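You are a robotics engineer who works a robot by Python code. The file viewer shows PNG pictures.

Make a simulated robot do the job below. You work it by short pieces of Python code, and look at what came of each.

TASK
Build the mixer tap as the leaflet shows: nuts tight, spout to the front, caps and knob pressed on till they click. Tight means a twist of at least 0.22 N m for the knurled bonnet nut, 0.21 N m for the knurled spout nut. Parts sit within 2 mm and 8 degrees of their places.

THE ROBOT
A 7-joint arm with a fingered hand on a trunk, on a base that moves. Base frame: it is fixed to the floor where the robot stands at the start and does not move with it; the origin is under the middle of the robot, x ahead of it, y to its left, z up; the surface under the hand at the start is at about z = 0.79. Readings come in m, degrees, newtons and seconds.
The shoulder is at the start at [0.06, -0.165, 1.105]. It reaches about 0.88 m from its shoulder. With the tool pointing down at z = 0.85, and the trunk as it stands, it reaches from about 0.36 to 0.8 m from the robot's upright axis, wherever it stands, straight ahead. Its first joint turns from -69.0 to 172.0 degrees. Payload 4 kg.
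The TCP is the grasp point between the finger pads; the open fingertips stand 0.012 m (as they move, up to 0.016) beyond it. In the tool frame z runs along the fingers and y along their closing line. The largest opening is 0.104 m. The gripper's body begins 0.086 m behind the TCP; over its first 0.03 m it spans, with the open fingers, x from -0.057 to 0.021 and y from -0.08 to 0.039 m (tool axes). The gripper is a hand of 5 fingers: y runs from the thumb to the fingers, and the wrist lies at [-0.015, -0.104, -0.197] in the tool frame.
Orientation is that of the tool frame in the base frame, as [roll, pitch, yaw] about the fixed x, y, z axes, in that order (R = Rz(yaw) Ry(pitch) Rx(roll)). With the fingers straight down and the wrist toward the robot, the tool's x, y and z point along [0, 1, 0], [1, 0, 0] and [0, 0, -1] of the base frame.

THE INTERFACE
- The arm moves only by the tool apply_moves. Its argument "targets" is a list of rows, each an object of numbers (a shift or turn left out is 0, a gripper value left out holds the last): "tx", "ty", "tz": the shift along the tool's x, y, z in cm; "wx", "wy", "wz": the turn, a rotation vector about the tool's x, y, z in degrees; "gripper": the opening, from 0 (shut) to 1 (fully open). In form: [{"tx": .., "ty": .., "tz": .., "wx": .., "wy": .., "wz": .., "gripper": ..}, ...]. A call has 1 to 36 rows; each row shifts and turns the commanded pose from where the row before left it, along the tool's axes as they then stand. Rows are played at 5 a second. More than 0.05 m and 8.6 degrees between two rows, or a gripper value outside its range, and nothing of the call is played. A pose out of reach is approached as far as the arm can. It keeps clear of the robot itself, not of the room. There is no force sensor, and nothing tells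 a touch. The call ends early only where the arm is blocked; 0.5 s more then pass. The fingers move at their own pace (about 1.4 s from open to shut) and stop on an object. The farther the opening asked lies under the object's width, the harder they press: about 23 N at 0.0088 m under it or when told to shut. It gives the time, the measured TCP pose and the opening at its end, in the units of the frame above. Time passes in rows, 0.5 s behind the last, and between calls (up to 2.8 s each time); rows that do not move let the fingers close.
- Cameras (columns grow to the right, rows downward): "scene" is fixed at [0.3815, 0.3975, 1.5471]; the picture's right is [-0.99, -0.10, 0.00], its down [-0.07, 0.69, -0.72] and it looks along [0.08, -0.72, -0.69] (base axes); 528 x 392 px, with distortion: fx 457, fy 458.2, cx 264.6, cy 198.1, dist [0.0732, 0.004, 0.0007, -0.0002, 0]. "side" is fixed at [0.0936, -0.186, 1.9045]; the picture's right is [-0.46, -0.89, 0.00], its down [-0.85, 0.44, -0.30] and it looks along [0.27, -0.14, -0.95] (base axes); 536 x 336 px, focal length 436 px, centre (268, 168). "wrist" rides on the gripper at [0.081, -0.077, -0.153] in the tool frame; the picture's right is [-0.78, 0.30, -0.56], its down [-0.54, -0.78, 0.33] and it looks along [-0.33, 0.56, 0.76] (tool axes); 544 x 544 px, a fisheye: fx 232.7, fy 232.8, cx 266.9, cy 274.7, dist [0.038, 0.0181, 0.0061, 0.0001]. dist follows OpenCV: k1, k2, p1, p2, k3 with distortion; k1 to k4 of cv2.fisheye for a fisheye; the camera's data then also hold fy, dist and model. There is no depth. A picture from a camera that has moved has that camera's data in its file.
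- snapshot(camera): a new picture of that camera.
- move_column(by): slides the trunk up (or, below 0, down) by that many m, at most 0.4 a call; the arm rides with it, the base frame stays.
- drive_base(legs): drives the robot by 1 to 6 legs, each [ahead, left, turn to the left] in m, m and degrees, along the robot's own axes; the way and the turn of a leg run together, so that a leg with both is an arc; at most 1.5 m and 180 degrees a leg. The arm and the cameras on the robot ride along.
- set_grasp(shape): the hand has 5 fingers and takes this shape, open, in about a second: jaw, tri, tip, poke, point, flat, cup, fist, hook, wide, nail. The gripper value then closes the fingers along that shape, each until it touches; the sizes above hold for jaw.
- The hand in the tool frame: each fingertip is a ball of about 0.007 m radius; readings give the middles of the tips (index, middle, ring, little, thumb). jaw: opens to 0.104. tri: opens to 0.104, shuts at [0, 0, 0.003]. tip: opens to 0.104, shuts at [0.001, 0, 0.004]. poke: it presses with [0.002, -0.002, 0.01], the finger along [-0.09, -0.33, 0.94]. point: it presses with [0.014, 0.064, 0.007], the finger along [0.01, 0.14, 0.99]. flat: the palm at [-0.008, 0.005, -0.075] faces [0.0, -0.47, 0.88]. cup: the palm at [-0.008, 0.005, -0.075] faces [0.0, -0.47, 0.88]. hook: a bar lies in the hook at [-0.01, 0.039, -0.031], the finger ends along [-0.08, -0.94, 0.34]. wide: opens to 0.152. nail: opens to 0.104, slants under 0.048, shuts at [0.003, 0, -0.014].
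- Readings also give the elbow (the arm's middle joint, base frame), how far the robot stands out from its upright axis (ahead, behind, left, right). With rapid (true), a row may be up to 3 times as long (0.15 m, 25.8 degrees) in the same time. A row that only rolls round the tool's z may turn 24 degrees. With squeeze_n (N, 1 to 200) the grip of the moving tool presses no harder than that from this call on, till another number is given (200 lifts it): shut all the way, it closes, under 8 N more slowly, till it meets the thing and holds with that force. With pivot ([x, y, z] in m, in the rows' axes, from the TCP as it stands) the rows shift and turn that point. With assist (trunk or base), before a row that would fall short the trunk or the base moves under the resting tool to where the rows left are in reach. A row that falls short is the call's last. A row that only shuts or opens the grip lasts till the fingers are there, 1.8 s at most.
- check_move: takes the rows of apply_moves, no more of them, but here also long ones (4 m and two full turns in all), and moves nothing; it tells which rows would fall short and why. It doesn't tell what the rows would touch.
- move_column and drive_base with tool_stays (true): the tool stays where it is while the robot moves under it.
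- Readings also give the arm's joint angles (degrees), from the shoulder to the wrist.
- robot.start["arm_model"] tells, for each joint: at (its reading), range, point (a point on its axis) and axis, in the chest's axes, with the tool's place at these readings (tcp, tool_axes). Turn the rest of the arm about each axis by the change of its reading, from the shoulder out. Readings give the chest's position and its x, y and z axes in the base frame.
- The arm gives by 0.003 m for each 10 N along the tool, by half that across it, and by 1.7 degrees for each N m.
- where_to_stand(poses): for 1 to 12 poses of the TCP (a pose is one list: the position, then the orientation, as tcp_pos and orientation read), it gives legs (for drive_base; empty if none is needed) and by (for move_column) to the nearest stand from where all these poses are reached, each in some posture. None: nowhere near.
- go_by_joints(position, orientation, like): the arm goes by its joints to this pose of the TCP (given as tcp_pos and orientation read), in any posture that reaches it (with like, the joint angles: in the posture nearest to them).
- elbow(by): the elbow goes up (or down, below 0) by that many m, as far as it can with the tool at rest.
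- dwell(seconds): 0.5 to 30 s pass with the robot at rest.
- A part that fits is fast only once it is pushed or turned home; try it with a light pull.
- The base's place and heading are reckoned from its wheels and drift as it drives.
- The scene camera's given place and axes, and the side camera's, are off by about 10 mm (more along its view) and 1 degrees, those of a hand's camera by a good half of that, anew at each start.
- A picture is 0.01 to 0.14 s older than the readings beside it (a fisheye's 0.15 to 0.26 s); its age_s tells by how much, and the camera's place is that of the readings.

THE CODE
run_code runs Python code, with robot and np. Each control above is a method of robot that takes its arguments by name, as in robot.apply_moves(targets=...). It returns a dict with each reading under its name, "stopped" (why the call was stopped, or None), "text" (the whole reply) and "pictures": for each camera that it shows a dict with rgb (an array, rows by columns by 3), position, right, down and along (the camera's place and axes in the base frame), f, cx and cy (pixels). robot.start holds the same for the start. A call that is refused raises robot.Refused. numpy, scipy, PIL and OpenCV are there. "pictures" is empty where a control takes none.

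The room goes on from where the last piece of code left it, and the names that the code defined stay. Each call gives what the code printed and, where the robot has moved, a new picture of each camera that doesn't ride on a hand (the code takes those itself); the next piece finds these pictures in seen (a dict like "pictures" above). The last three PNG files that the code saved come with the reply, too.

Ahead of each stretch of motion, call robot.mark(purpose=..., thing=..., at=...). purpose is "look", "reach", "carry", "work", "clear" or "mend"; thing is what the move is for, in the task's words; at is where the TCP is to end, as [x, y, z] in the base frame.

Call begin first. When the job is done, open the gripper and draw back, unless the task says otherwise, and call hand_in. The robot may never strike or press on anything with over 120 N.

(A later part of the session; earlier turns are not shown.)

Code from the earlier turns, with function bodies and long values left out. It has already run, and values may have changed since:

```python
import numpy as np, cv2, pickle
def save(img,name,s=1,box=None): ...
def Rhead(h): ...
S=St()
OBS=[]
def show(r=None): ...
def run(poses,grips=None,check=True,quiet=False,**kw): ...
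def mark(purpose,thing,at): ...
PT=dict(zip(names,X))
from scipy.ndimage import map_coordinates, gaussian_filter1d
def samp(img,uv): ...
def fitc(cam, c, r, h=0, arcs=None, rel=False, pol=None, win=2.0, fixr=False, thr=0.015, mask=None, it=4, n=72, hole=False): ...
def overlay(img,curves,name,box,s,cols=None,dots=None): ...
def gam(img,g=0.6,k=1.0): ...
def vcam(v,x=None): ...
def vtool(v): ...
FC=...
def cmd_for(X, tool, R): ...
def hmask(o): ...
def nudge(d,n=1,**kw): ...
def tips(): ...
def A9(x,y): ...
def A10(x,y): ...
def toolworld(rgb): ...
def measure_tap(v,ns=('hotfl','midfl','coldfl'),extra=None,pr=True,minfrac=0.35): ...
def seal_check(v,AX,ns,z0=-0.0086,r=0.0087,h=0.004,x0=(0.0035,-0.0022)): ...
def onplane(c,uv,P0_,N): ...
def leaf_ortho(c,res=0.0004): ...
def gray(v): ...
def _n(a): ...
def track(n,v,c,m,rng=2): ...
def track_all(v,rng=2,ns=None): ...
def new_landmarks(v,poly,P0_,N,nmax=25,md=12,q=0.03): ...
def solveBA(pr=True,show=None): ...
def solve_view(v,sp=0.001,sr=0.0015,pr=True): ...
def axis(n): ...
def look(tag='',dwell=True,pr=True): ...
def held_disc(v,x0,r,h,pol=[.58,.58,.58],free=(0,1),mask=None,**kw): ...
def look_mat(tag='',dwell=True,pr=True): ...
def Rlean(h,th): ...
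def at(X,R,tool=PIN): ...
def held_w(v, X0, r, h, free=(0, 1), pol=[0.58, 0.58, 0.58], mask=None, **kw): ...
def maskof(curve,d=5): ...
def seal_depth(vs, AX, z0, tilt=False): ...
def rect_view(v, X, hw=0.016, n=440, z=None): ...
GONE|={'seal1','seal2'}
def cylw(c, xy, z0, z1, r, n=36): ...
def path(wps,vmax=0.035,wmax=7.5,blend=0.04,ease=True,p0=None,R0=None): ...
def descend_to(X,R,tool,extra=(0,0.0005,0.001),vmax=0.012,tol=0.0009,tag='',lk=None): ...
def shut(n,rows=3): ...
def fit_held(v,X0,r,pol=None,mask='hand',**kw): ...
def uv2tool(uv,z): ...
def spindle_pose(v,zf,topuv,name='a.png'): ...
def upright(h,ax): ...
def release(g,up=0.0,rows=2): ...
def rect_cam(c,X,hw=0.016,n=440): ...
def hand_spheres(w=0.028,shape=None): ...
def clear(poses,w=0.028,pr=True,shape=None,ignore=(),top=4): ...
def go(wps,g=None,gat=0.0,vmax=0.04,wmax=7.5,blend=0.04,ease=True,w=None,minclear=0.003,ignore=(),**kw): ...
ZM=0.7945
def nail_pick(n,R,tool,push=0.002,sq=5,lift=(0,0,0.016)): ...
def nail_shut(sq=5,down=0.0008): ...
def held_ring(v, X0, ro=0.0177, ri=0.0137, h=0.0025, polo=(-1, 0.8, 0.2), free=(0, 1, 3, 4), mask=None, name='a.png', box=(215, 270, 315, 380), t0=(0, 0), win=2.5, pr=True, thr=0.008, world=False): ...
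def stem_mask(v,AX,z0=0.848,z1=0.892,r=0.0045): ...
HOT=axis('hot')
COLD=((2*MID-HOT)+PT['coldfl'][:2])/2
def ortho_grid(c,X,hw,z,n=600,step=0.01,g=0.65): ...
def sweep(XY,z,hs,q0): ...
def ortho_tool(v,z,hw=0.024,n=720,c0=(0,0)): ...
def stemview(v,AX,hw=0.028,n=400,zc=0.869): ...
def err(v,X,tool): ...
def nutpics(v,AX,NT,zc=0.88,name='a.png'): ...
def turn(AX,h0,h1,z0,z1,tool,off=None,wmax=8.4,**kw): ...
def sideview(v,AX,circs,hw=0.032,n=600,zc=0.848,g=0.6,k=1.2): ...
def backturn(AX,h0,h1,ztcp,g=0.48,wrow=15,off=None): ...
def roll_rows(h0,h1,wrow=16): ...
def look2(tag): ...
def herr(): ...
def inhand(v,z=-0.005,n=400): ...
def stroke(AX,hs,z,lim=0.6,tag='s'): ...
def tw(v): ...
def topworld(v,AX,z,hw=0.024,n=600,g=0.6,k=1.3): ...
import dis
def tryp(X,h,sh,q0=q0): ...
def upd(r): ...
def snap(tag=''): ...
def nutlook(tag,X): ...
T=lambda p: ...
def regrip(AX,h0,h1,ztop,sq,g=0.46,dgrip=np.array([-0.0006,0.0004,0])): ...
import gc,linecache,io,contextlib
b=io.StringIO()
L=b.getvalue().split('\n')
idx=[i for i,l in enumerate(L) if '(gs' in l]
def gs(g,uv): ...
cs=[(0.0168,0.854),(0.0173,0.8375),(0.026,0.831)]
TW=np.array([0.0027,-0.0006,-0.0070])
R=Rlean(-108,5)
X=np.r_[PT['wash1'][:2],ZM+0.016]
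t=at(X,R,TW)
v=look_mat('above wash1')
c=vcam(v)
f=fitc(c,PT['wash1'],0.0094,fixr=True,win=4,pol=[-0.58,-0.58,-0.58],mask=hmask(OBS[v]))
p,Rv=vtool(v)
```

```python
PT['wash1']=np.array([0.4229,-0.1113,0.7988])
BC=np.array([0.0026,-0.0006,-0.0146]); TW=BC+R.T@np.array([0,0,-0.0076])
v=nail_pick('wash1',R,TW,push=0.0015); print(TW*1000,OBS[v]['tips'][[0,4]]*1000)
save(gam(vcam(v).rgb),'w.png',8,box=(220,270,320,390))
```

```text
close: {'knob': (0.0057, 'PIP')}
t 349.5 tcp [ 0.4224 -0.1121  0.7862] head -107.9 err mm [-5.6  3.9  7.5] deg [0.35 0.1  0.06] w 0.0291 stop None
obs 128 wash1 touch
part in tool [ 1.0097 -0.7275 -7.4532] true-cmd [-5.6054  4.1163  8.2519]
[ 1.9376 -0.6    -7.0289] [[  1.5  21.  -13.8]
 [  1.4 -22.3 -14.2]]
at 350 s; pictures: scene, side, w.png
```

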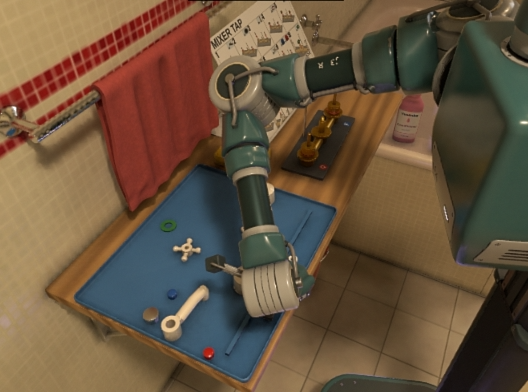

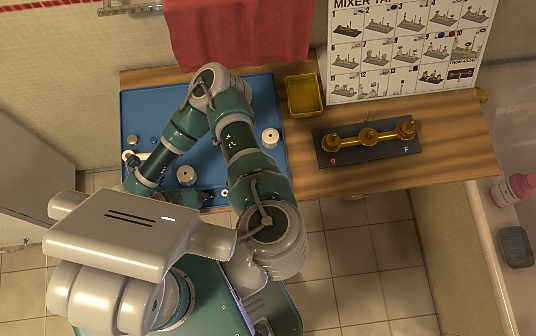

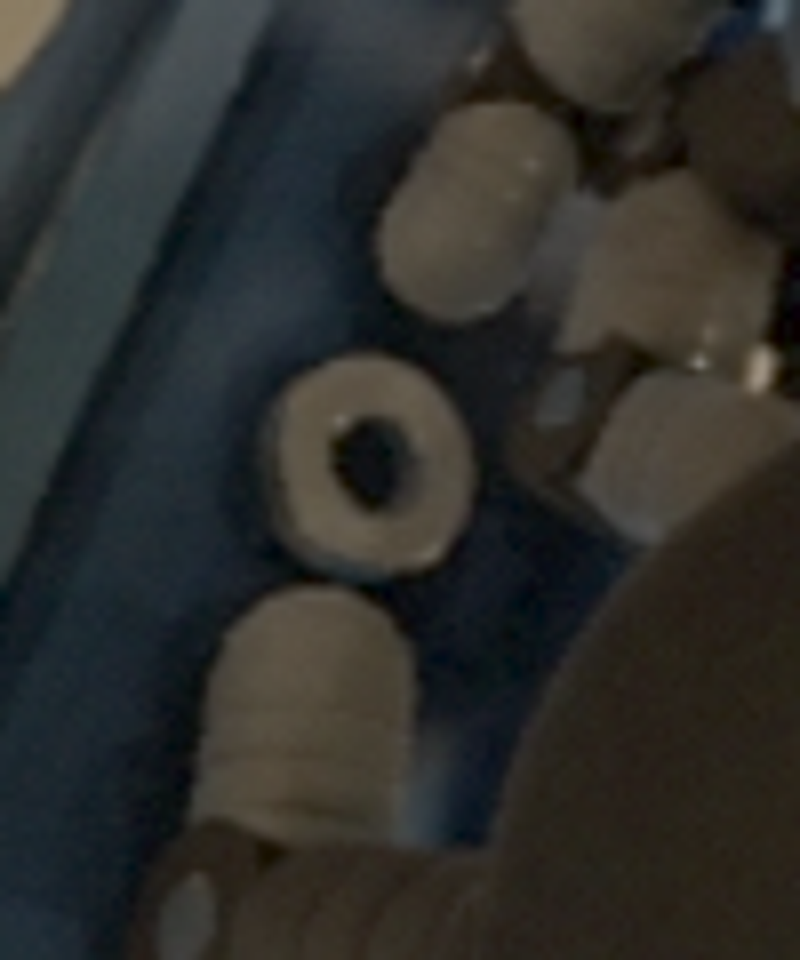

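```python
nail_shut(5,0.001)
GONE.add('wash1'); FC.pop('wash1',None)
mark('carry','white washer',np.r_[HOT[:2],0.847])
nudge([0,0,18],3)
v=look_mat('wash1 lifted',pr=False); print(OBS[v]['tips'][[0,1,4]]*1000,S.last['width'])
hw=held_ring(v,np.array([0.002,-0.0006,-0.0095]),ro=0.0094,ri=0.0044,h=0.004,polo=(-0.58,-0.58,-0.58),box=(235,290,305,370))
```

```text
t 351.1 tcp [ 0.4221 -0.112   0.7865] head -108.0 err mm [-5.9  4.   8.8] deg [0.25 0.13 0.05] w 0.0151 stop None
[[  3.1  12.7 -13.6]
 [  2.1 -16.  -14.9]]
t 352.0 tcp [ 0.4206 -0.1114  0.8026] head -107.9 err mm [-7.4  4.6  6.9] deg [0.38 0.19 0.06] w 0.0136 stop None
obs 129 wash1 lifted
[[  2.5  13.7 -14.1]
 [ -9.1  -4.9 -53.7]
 [  3.6 -15.  -15.7]] 0.0129
held tool [ 3.94 -2.17 -9.33] world [ 0.4246 -0.1107  0.8128] tilt [-12.5   2. ] med 0.14 n 78 dr 0.02
at 353 s; pictures: scene, side, a.png
```

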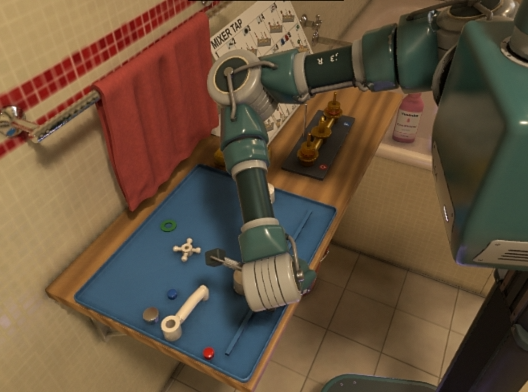

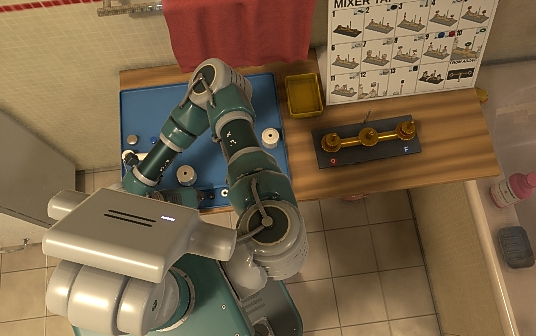

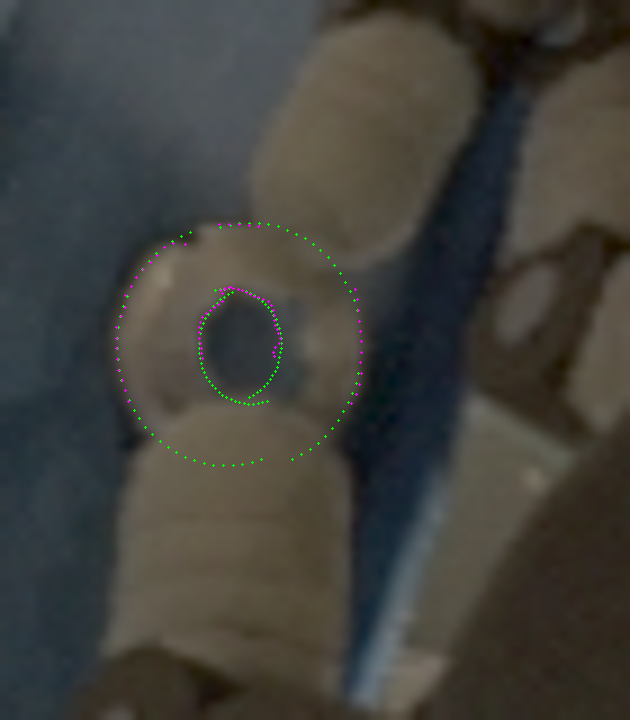

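```python
WT=np.array([0.0031,-0.0013,-0.0078])
S.off=np.array([-0.006,0.004,0.005]); R=S.R.copy()
t=at(np.r_[HOT[:2],0.904],R,WT); p0=S.p.copy()
go([(p0+[0,-0.01,0.03],R,0.025),(np.array([0.425,-0.36,0.885]),R),(t+[0.008,0.03,0.006],R),(t,R,0.015)],vmax=0.045)
v=look('wash1 over hot'); print(S.off*1000,OBS[v]['tips'][[0,1,4]]*1000,S.last['width'])
hw=held_ring(v,WT,ro=0.0094,ri=0.0044,h=0.004,polo=None,box=(235,290,305,370))
save(np.hstack([stemview(v,HOT,n=600,zc=0.89,hw=0.025),ortho_tool(v,-0.0098,hw=0.016,n=600)[0]]),'b.png')
```

```text
close: {'hotsp': (0.0091, 'tipT')}
t 355.6 tcp [ 0.3791 -0.5142  0.8944] head -107.9 err mm [-6.9  3.9  3.4] deg [0.35 0.1  0.06] w 0.0117 stop None
obs 130 wash1 over hot
view 130 n 67 med 0.05 true-read [-0.19 -0.18 -0.6 ] [ 0.03 -0.03 -0.08] true-cmd [-6.86  4.1   2.94] {}
[-6.8634  4.1012  2.9351] [[  3.1  12.3 -12.9]
 [ -9.1  -4.9 -53.7]
 [  3.6 -15.  -15.7]] 0.0117
held tool [ 3.78 -1.5  -7.74] world [ 0.3825 -0.5135  0.9019] tilt [-2.8  3.6] med 0.23 n 79 dr -0.02
at 356 s; pictures: scene, side, a.png, b.png
```

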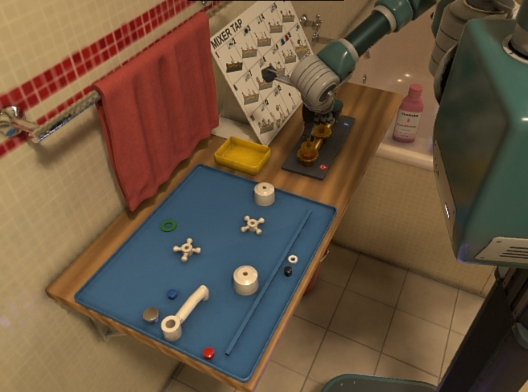

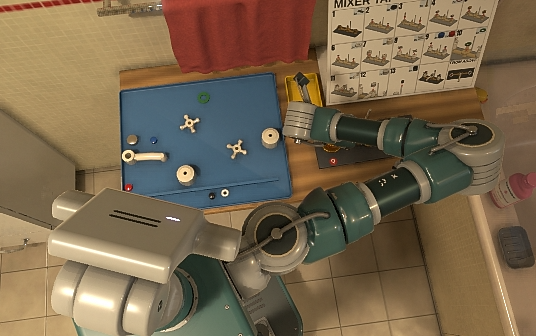

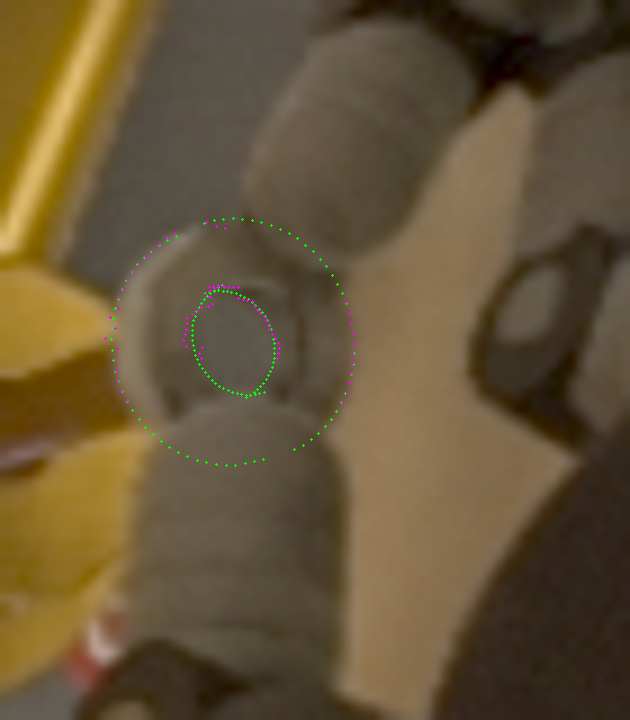

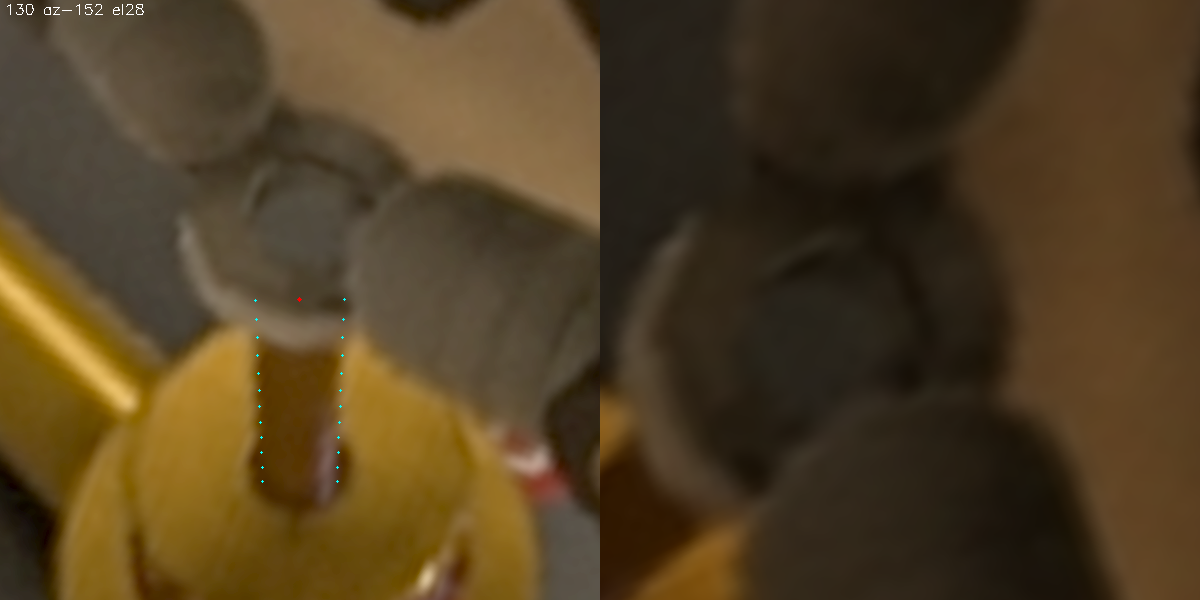

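```python
WT=np.array([0.0033,-0.001,-0.0069])
e=err(v,np.r_[HOT[:2],0.894],WT); print(e)
nudge(e,2)
v=look('wash1 at tip'); print(err(v,np.r_[HOT[:2],0.894],WT),S.off*1000,OBS[v]['tips'][[0,1,4]]*1000,S.last['width'])
hw=held_ring(v,WT,ro=0.0094,ri=0,h=0.004,polo=None,box=(235,290,305,370),free=(0,1))
save(gam(stemview(v,HOT,n=800,zc=0.89,hw=0.02),0.8,1.1),'b.png')
```

```text
[ 0.6984  0.2576 -7.055 ]
t 356.8 tcp [ 0.3798 -0.5144  0.8876] head -108.0 err mm [-6.9  3.4  3.7] deg [0.25 0.13 0.05] w 0.0117 stop None
obs 131 wash1 at tip
view 131 n 65 med 0.04 true-read [0.47 0.16 0.42] [ 0.03 -0.03 -0.09] true-cmd [-6.6   3.79  4.21] {}
[-0.2631  0.3132 -1.2725] [-6.6005  3.7881  4.2077] [[  3.1  12.3 -12.9]
 [ -9.1  -4.9 -53.7]
 [  3.6 -15.  -15.7]] 0.0117
held tool [ 3.25 -1.2  -6.9 ] world [ 0.3829 -0.5137  0.8953] tilt [0. 0.] med 0.13 n 32 dr 0.15
at 357 s; pictures: scene, side, a.png, b.png
```

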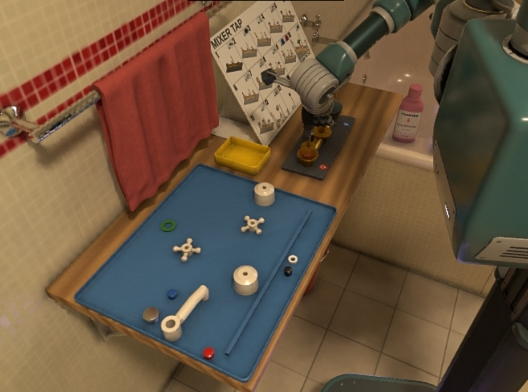

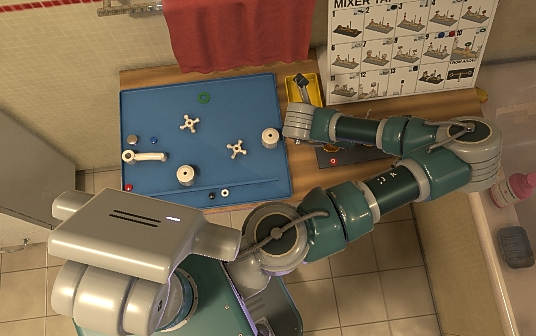

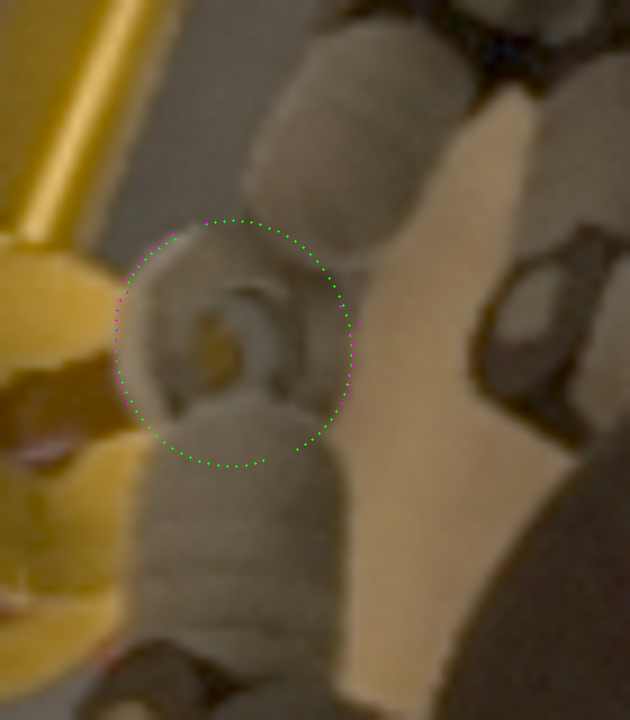

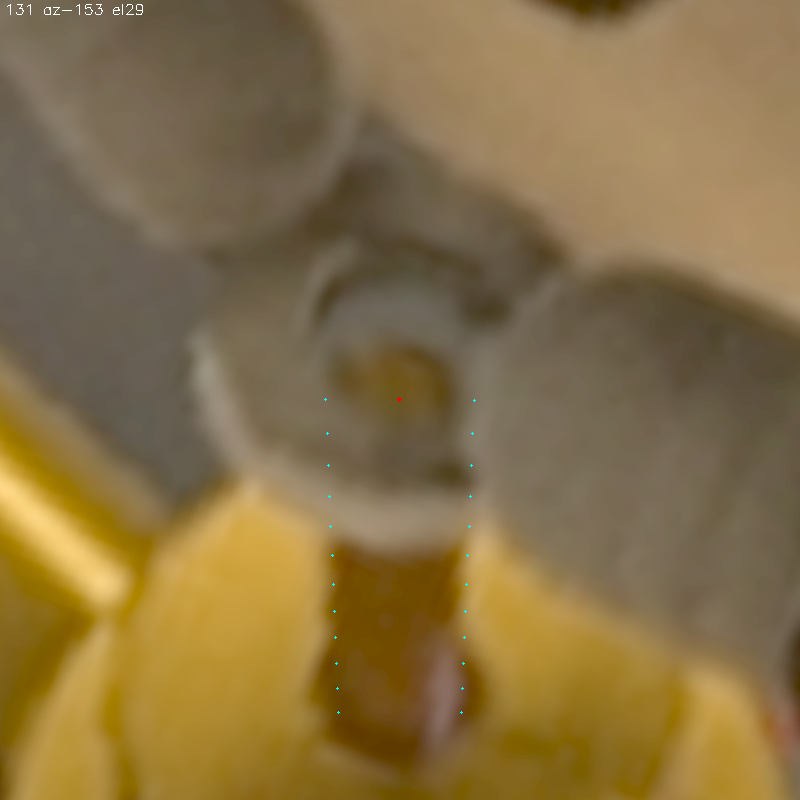

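```python
p0=S.p.copy(); d=np.array([-0.2,0.2,0])*1e-3
run([(p0+d+[0,0,-z*1e-3],R) for z in (2,4.5,7.5,11,16)])
v=look('wash1 on stem'); print(err(v,np.r_[HOT[:2],0.879],WT),S.off*1000,OBS[v]['tips'][[0,1,4]]*1000,S.last['width'])
save(gam(stemview(v,HOT,n=800,zc=0.88,hw=0.028),0.8,1.1),'b.png')
```

```text
t 358.9 tcp [ 0.3807 -0.5124  0.8704] head -108.0 err mm [-5.8  5.2  2.5] deg [0.25 0.13 0.05] w 0.0117 stop None
obs 132 wash1 on stem
view 132 n 62 med 0.03 true-read [-0.45  0.24  1.55] [ 0.04 -0.03 -0.08] true-cmd [-6.22  5.37  4.34] {}
[-0.4394 -1.4655 -0.4089] [-6.2246  5.3685  4.3443] [[  3.1  12.3 -12.9]
 [ -9.1  -4.9 -53.7]
 [  3.6 -15.  -15.7]] 0.0117
at 360 s; pictures: scene, side, b.png
```

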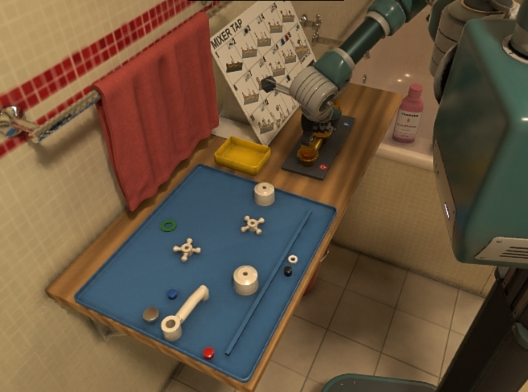

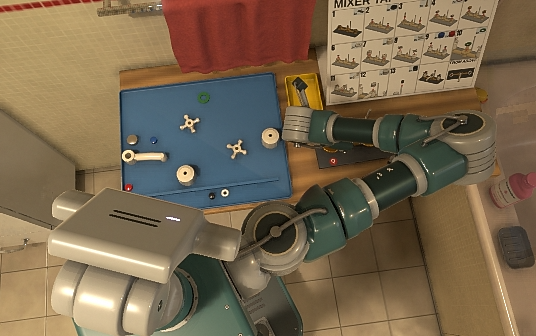

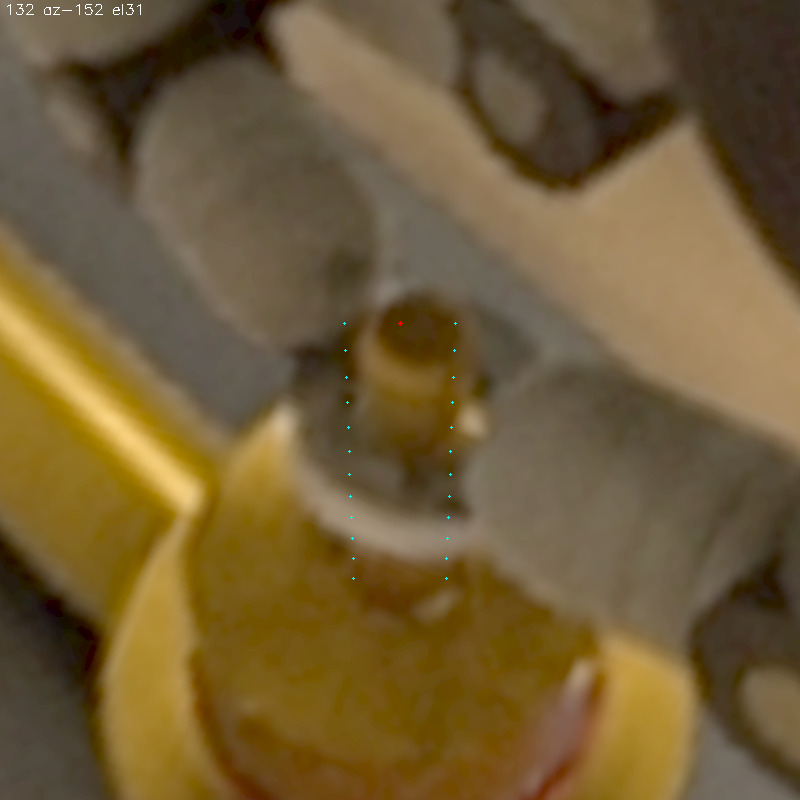

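```python
p0=S.p.copy(); d=np.array([-0.4,-1.3,0])*1e-3
run([(p0+d*min(1,z/6)+[0,0,-z*1e-3],R) for z in (3,8,13,17.5,20.5,22.3)])
v=look('wash1 on nut'); print(err(v,np.r_[HOT[:2],0.8561],WT),S.off*1000,OBS[v]['tips'][[0,1,4]]*1000,S.last['width'])
save(gam(stemview(v,HOT,n=800,zc=0.868,hw=0.03),0.8,1.1),'b.png')
```

```text
t 361.1 tcp [ 0.3821 -0.5147  0.8513] head -108.0 err mm [-4.   4.2  5.7] deg [0.25 0.13 0.05] w 0.0119 stop None
obs 133 wash1 on nut
view 133 n 60 med 0.03 true-read [-1.41  1.16 -0.42] [-0.04 -0.02 -0.1 ] true-cmd [-5.18  5.29  4.97] {}
[-1.0839 -0.0893 -1.6331] [-5.1771  5.2948  4.9672] [[  3.1  12.3 -12.9]
 [ -9.1  -4.9 -53.7]
 [  3.6 -15.  -15.7]] 0.0119
at 362 s; pictures: scene, side, b.png
```

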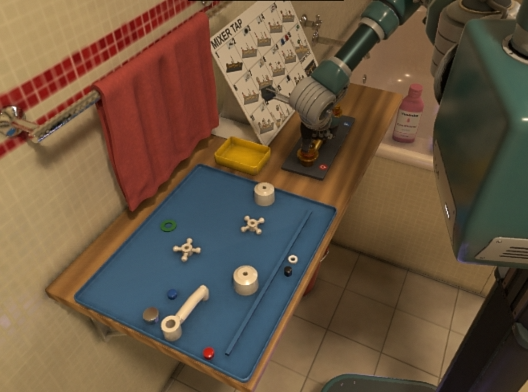

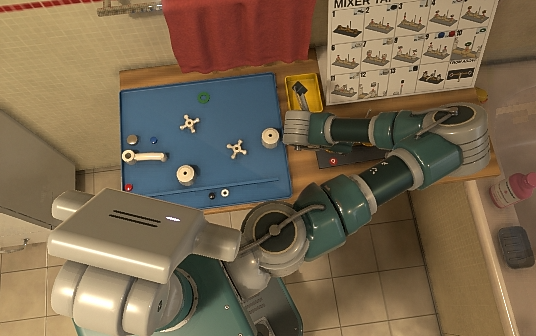

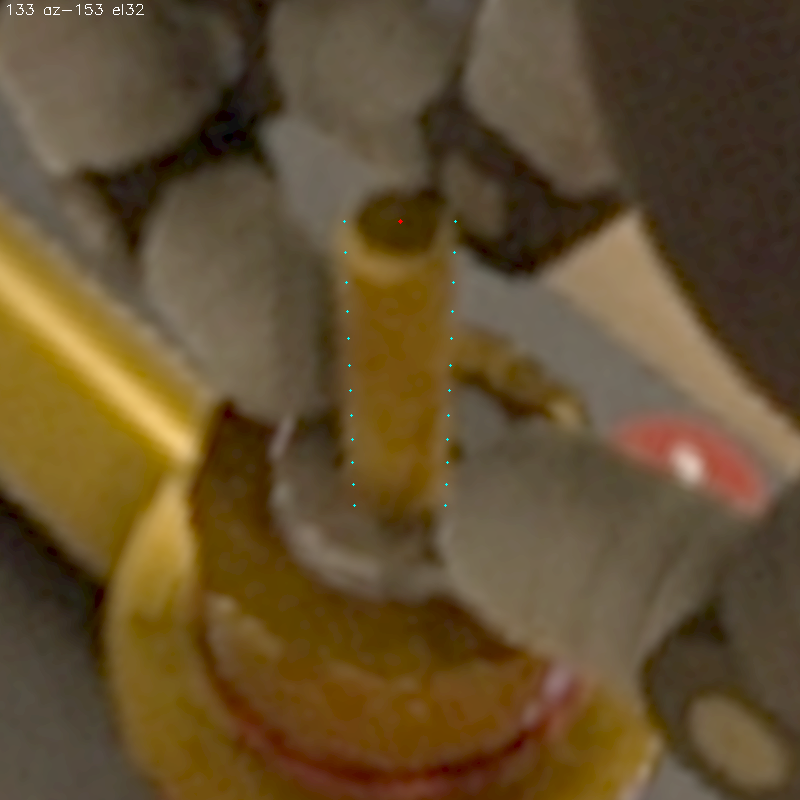

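```python
mark('clear','white washer',np.r_[HOT[:2],0.90])
p1=S.p+np.array([-0.6,0,-0.6])*1e-3
run([(p1,R)]*3,[0.27,None,None],check=False,squeeze_n=200)
print(S.last['width'])
go([(S.p+[0,0,0.045],R,0.02)],ignore=('hotsp','hotnut','hotfl'))
v=look('wash1 placed'); 
cs=[(0.0094,0.8583),(0.0168,0.854)]
save(sideview(v,HOT,cs,n=700,zc=0.858),'b.png')
```

```text
t 363.2 tcp [ 0.3814 -0.5138  0.8491] head -108.0 err mm [-4.1  5.1  4.1] deg [0.25 0.13 0.05] w 0.0289 stop None
0.0289
t 364.5 tcp [ 0.3812 -0.5159  0.8945] head -107.9 err mm [-4.3  3.   4.5] deg [0.35 0.1  0.06] w 0.0289 stop None
obs 134 wash1 placed
view 134 n 68 med 0.04 true-read [-1.26  0.64  0.01] [ 0.04 -0.04 -0.05] true-cmd [-5.52  3.57  4.3 ] {}
at 365 s; pictures: scene, side, b.png
```

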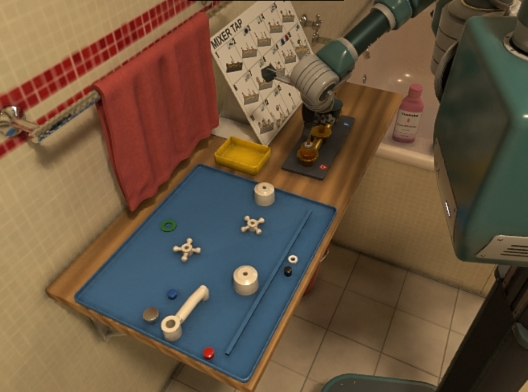

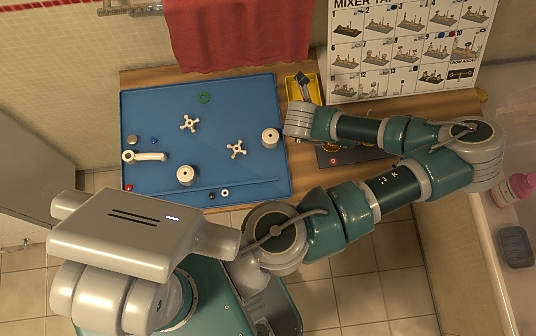

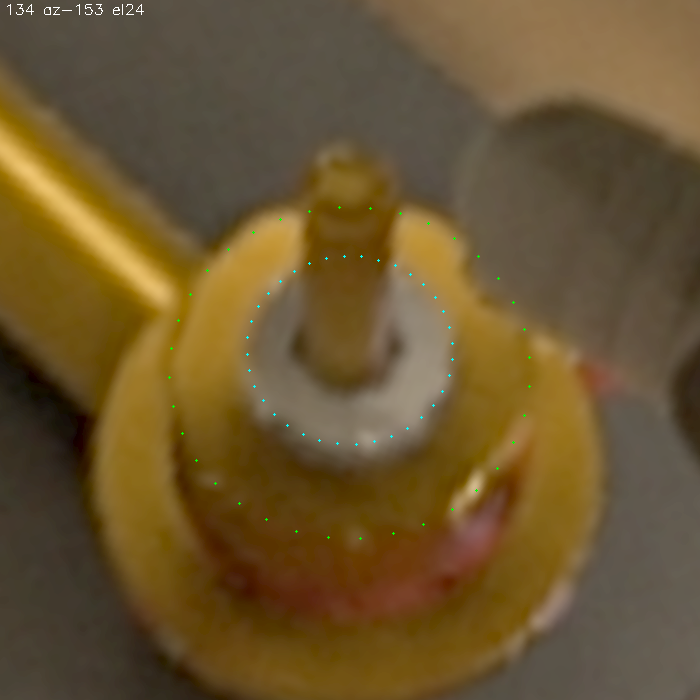

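```python
R=Rlean(-65,3); S.offR=np.eye(3); S.off=np.array([-0.006,0.0042,0.006])
IT=np.array([0.003,0.0062,-0.0068])
mark('reach','white washer',np.r_[PT['wash2'][:2],0.792])
t=at(PT['wash2']+[0,0,0.016],R,IT)
go([(S.p+[0.008,0.03,0.004],S.R),(np.array([0.415,-0.35,0.865]),Rlean(-88,4)),(t+[0,-0.006,0.016],R),(t,R,0.015)],vmax=0.04,g=0.02,gat=0.2,w=0.02,ignore=('hotsp',),squeeze_n=5)
v=look_mat('above wash2'); print(S.off*1000,tw(v),S.last['joint angles'],OBS[v]['tips'][[0,4]]*1000)
p,Rv=vtool(v); print(Rv.T@(PT['wash2']-p)*1000,Rv.T@(PT['knob']-p)*1000)
save(gam(vcam(v).rgb),'w.png',4,box=(170,230,370,450))
```

```text
close: {'knob': (0.0073, 'tipT')}
t 367.5 tcp [ 0.3942 -0.2023  0.8088] head -65.0 err mm [-5.8  5.6  6.9] deg [ 0.13 -0.27  0.03] w 0.0021 stop None
obs 135 above wash2
view 135 n 43 med 0.06 true-read [0.61 0.03 0.77] [-0.01 -0.01 -0.09] true-cmd [-5.31  5.69  7.91] {'green': [-0.1, 0.1], 'shroud1': [0.1, -0.0], 'shroud2': [0.1, 0.1], 'cross1': [-0.1, 0.0], 'cross2': [-0.0, -0.2], 'C': [-0.1, -0.1]}
[-5.3125  5.6919  7.9144] [ 0.12 -0.28 -0.06] [66.5, 31.1, -126.7, 131.5, -142.2, 109.3, 2.0] [[  4.    8.8 -13.7]
 [  3.   -9.3 -14.8]]
[ 0.76    7.2584 11.03  ] [ 22.9215 -19.5256   2.087 ]
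at 368 s; pictures: scene, side, w.png
```

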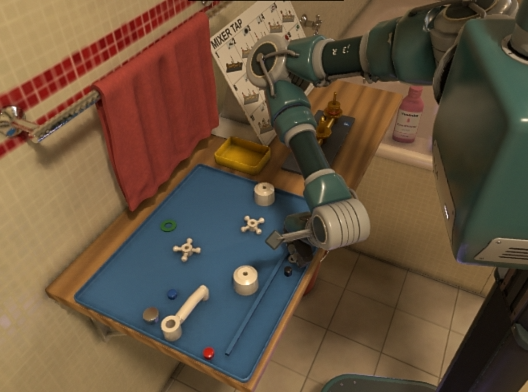

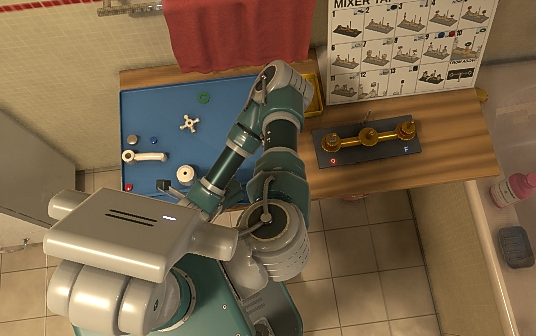

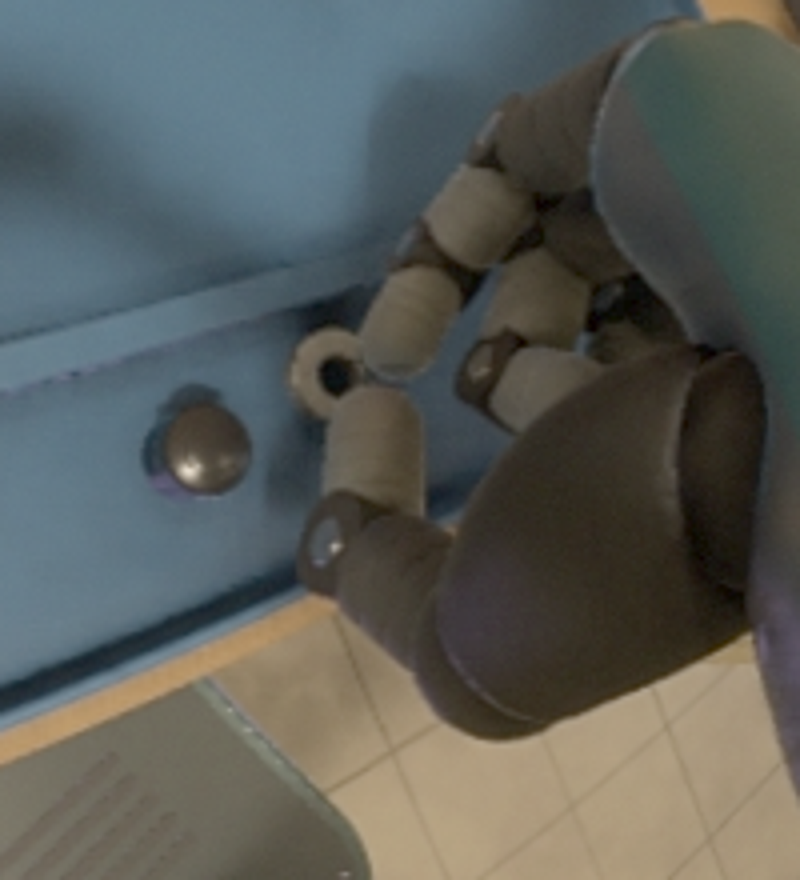

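```python
IT=np.array([0.0037,0.0078,-0.0137])+R.T@np.array([0,0,-0.0072])
go([(at(PT['wash2']+[0,0,0.004],R,IT),R,0.008),(at(PT['wash2']-[0,0,0.0023],R,IT),R,0.004)],blend=0.002,minclear=0.0)
v=look_mat('on wash2',pr=False); print(err(v,PT['wash2'],IT),S.off*1000,OBS[v]['tips'][[0,4]]*1000)
save(gam(vcam(v).rgb),'w.png',8,box=(200,270,320,390))
```

```text
close: {'knob': (0.0059, 'IP')}
t 369.4 tcp [ 0.3939 -0.2035  0.7914] head -65.0 err mm [-4.5  4.5  9.5] deg [ 0.26 -0.32  0.04] w 0.0028 stop None
obs 136 on wash2
[-0.5287  0.9542  0.3635] [-4.7719  4.7623  9.8618] [[  4.    8.8 -13.7]
 [  3.   -9.3 -14.8]]
at 370 s; pictures: scene, side, w.png
```

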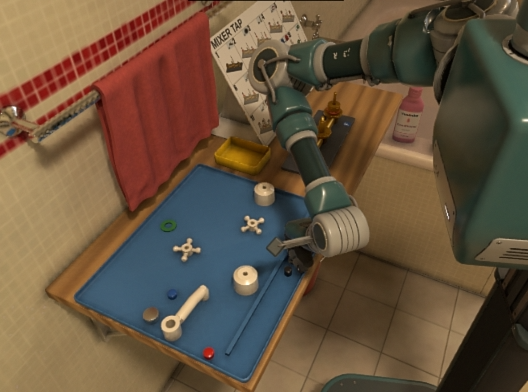

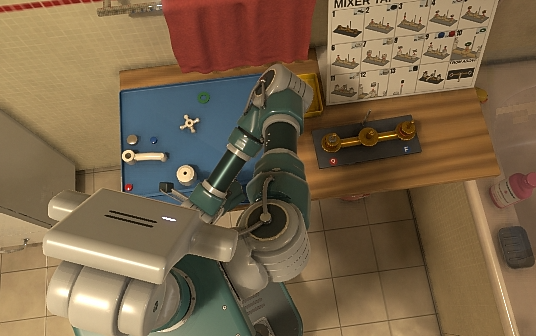

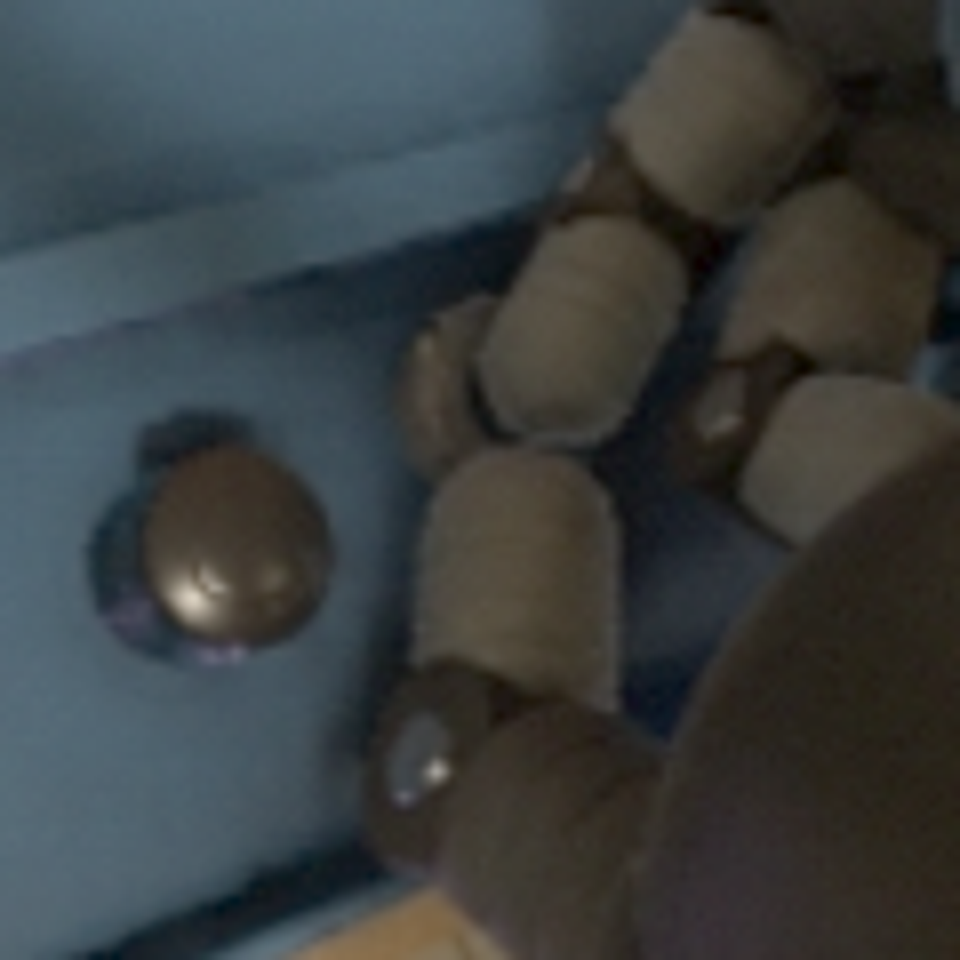

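```python
d=0.031*np.array([np.cos(np.radians(-124)),np.sin(np.radians(-124)),0])
mark('work','white washer',S.p+d)
go([(S.p+d+[0,0,0.0003],R)],vmax=0.007,minclear=0.0)
Xn=PT['wash2']+d*0.97; Rn=Rlean(-98,5); TW=BC+Rn.T@np.array([0,0,-0.0076])
S.off=np.array([-0.0052,0.005,0.008]); S.offR=np.eye(3)
mark('reach','white washer',np.r_[Xn[:2],0.788])
go([(S.p+[0,0,0.009],R,0.005),(at(np.r_[Xn[:2],ZM+0.0145],Rn,TW),Rn)],g=0.27,gat=0.3,w=0.028,blend=0.003,minclear=0.0,squeeze_n=200)
R=Rn; FCw=FC.pop('wash2')
v=look_mat('above wash2 b'); c=vcam(v); print(S.off*1000)
f=fitc(c,Xn,0.0094,fixr=True,win=6,pol=[-0.58,-0.58,-0.58],mask=hmask(OBS[v])); p,Rv=vtool(v); print(Xn,f['c'],f['frac'],f['rms'],Rv.T@(f['c']-p)*1000)
overlay(gam(c.rgb),[f['curve']],'a.png',(190,250,340,440),5)
```

```text
close: {'knob': (0.0072, 'IP')}
t 371.7 tcp [ 0.3765 -0.23    0.7928] head -64.9 err mm [-4.5  3.8 10.6] deg [ 0.18 -0.14  0.14] w 0.0031 stop None
close: {'knob': (0.0112, 'IP')}
t 374.0 tcp [ 0.38   -0.2343  0.8   ] head -97.7 err mm [-6.   4.3  6.2] deg [0.24 0.27 0.35] w 0.0289 stop None
obs 137 above wash2 b
view 137 n 43 med 0.07 true-read [ 0.18 -0.16  0.32] [-0.03 -0.12 -0.17] true-cmd [-5.78  4.02  6.49] {'shroud2': [-0.0, 0.1], 'cross2': [-0.1, -0.1], 'C': [-0.0, 0.1]}
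[-5.784   4.0173  6.4884]
[ 0.3822 -0.2331  0.7988] [ 0.3813 -0.2368  0.7988] 0.9166666666666666 0.2223800367727968 [1.2746 2.1197 1.6172]
at 375 s; pictures: scene, side, a.png
```

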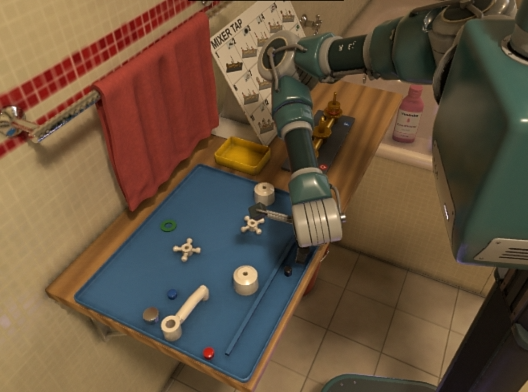

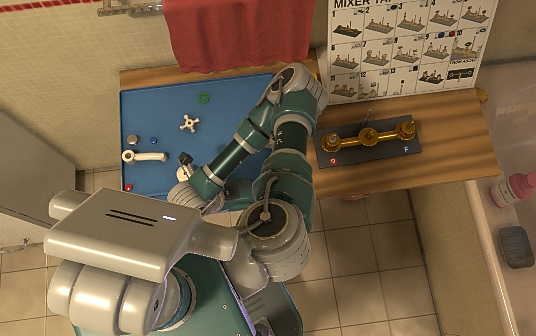

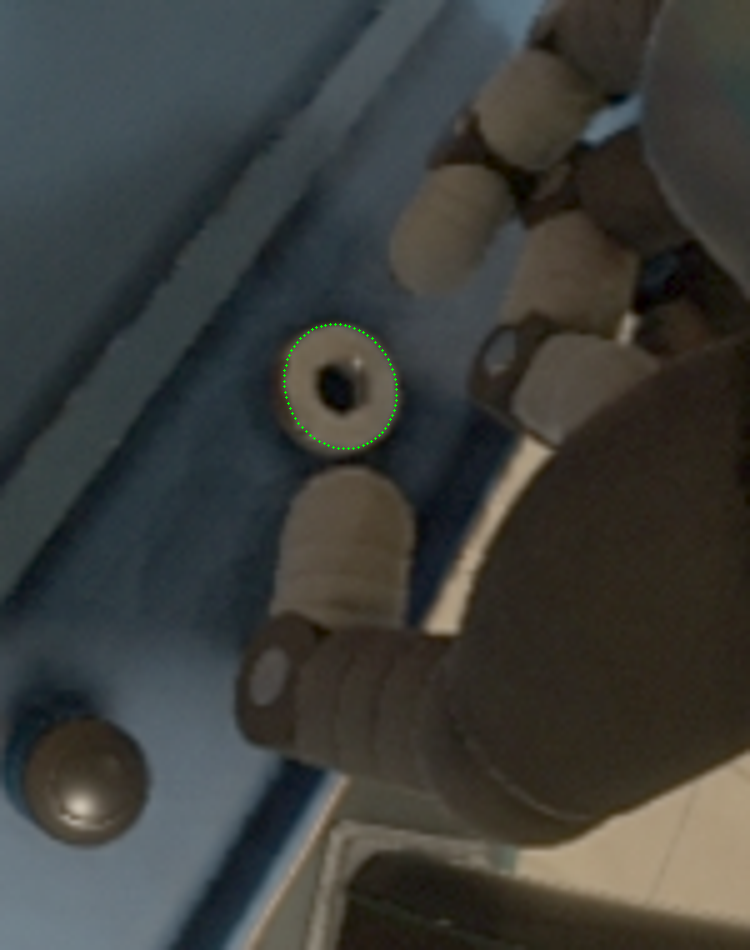

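```python
PT['wash2']=np.array([0.3811,-0.2369,0.7988])
v=nail_pick('wash2',R,TW,push=0.0022); print(OBS[v]['tips'][[0,4]]*1000)
save(gam(vcam(v).rgb),'w.png',8,box=(220,270,320,390))
```

```text
close: {'knob': (0.0103, 'IP')}
t 375.8 tcp [ 0.3819 -0.2364  0.7853] head -97.6 err mm [-3.5  4.9  6.7] deg [0.24 0.27 0.45] w 0.0289 stop None
obs 138 wash2 touch
part in tool [ 0.7449 -0.0871 -7.0095] true-cmd [-4.5348  4.3618  8.8085]
[[  2.3  20.5 -13.8]
 [  1.9 -22.4 -15.4]]
at 376 s; pictures: scene, side, w.png
```

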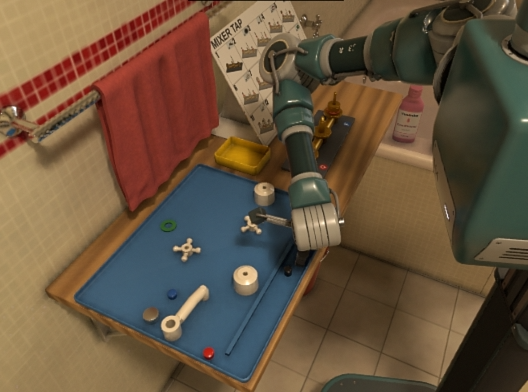

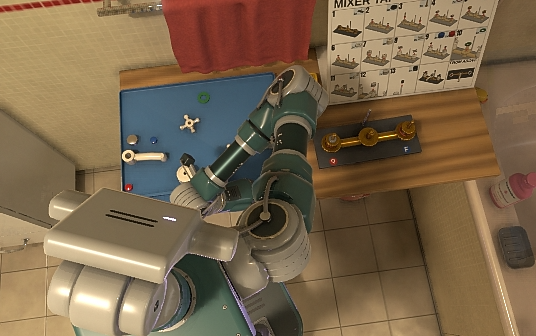

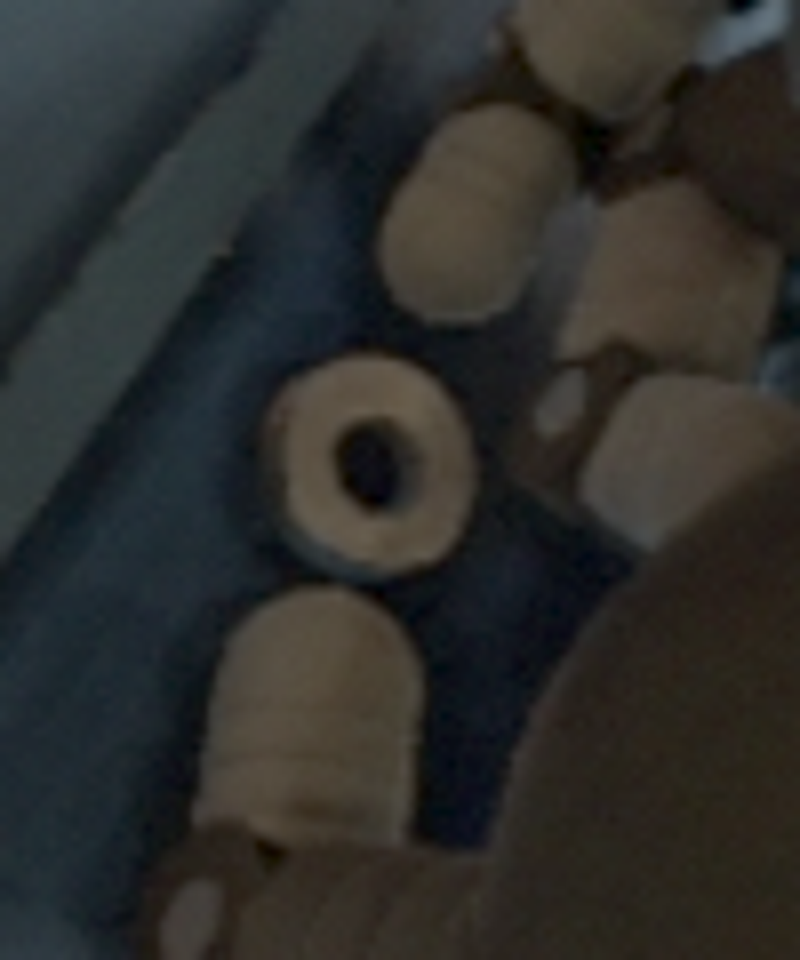

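```python
nail_shut(5,0.0006); GONE.add('wash2')
mark('carry','white washer',np.r_[COLD[:2],0.847])
nudge([0,0,14],2,quiet=True)
R=Rlean(-105,5); S.off=np.array([-0.006,0.004,0.004]); S.offR=np.eye(3)
AX=COLD+np.array([-0.0002,0.0001])
t=at(np.r_[AX,0.9025],R,WT); p0=S.p.copy()
go([(p0+[0.004,-0.012,0.03],S.R,0.025),(np.array([0.402,-0.44,0.905]),R),(np.array([0.372,-0.55,0.91]),R),(t+[0.008,0.03,0.005],R),(t,R,0.015)],vmax=0.045)
v=look('wash2 over cold'); print(S.off*1000,OBS[v]['tips'][[0,1,4]]*1000,S.last['width'])
hw=held_ring(v,WT,ro=0.0094,ri=0.0044,h=0.004,polo=None,box=(235,290,305,370))
save(gam(stemview(v,COLD,n=800,zc=0.89,hw=0.02),0.8,1.1),'b.png')
```

```text
t 377.3 tcp [ 0.3812 -0.236   0.787 ] head -97.5 err mm [-4.2  5.3  9. ] deg [0.34 0.26 0.46] w 0.0163 stop None
[[  4.3  13.9 -13.3]
 [  1.8 -16.7 -15.2]]
close: {'coldsp': (0.0096, 'tipT')}
t 381.8 tcp [ 0.3175 -0.705   0.8959] head -104.7 err mm [-7.3  3.3  4.6] deg [ 0.26 -0.17  0.26] w 0.0124 stop None
obs 139 wash2 over cold
view 139 n 50 med 0.03 true-read [-0.77  0.12 -0.19] [ 0.02 -0.07 -0.02] true-cmd [-6.71  2.55  3.78] {}
[-6.7124  2.55    3.7761] [[  3.3  12.8 -14.2]
 [ -8.   -3.5 -54. ]
 [  1.5 -16.5 -13.9]] 0.0124
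held tool [ 1.13 -1.62 -7.09] world [ 0.319  -0.7044  0.9023] tilt [-8.4 -3.1] med 0.15 n 89 dr 0.01
at 382 s; pictures: scene, side, a.png, b.png
```

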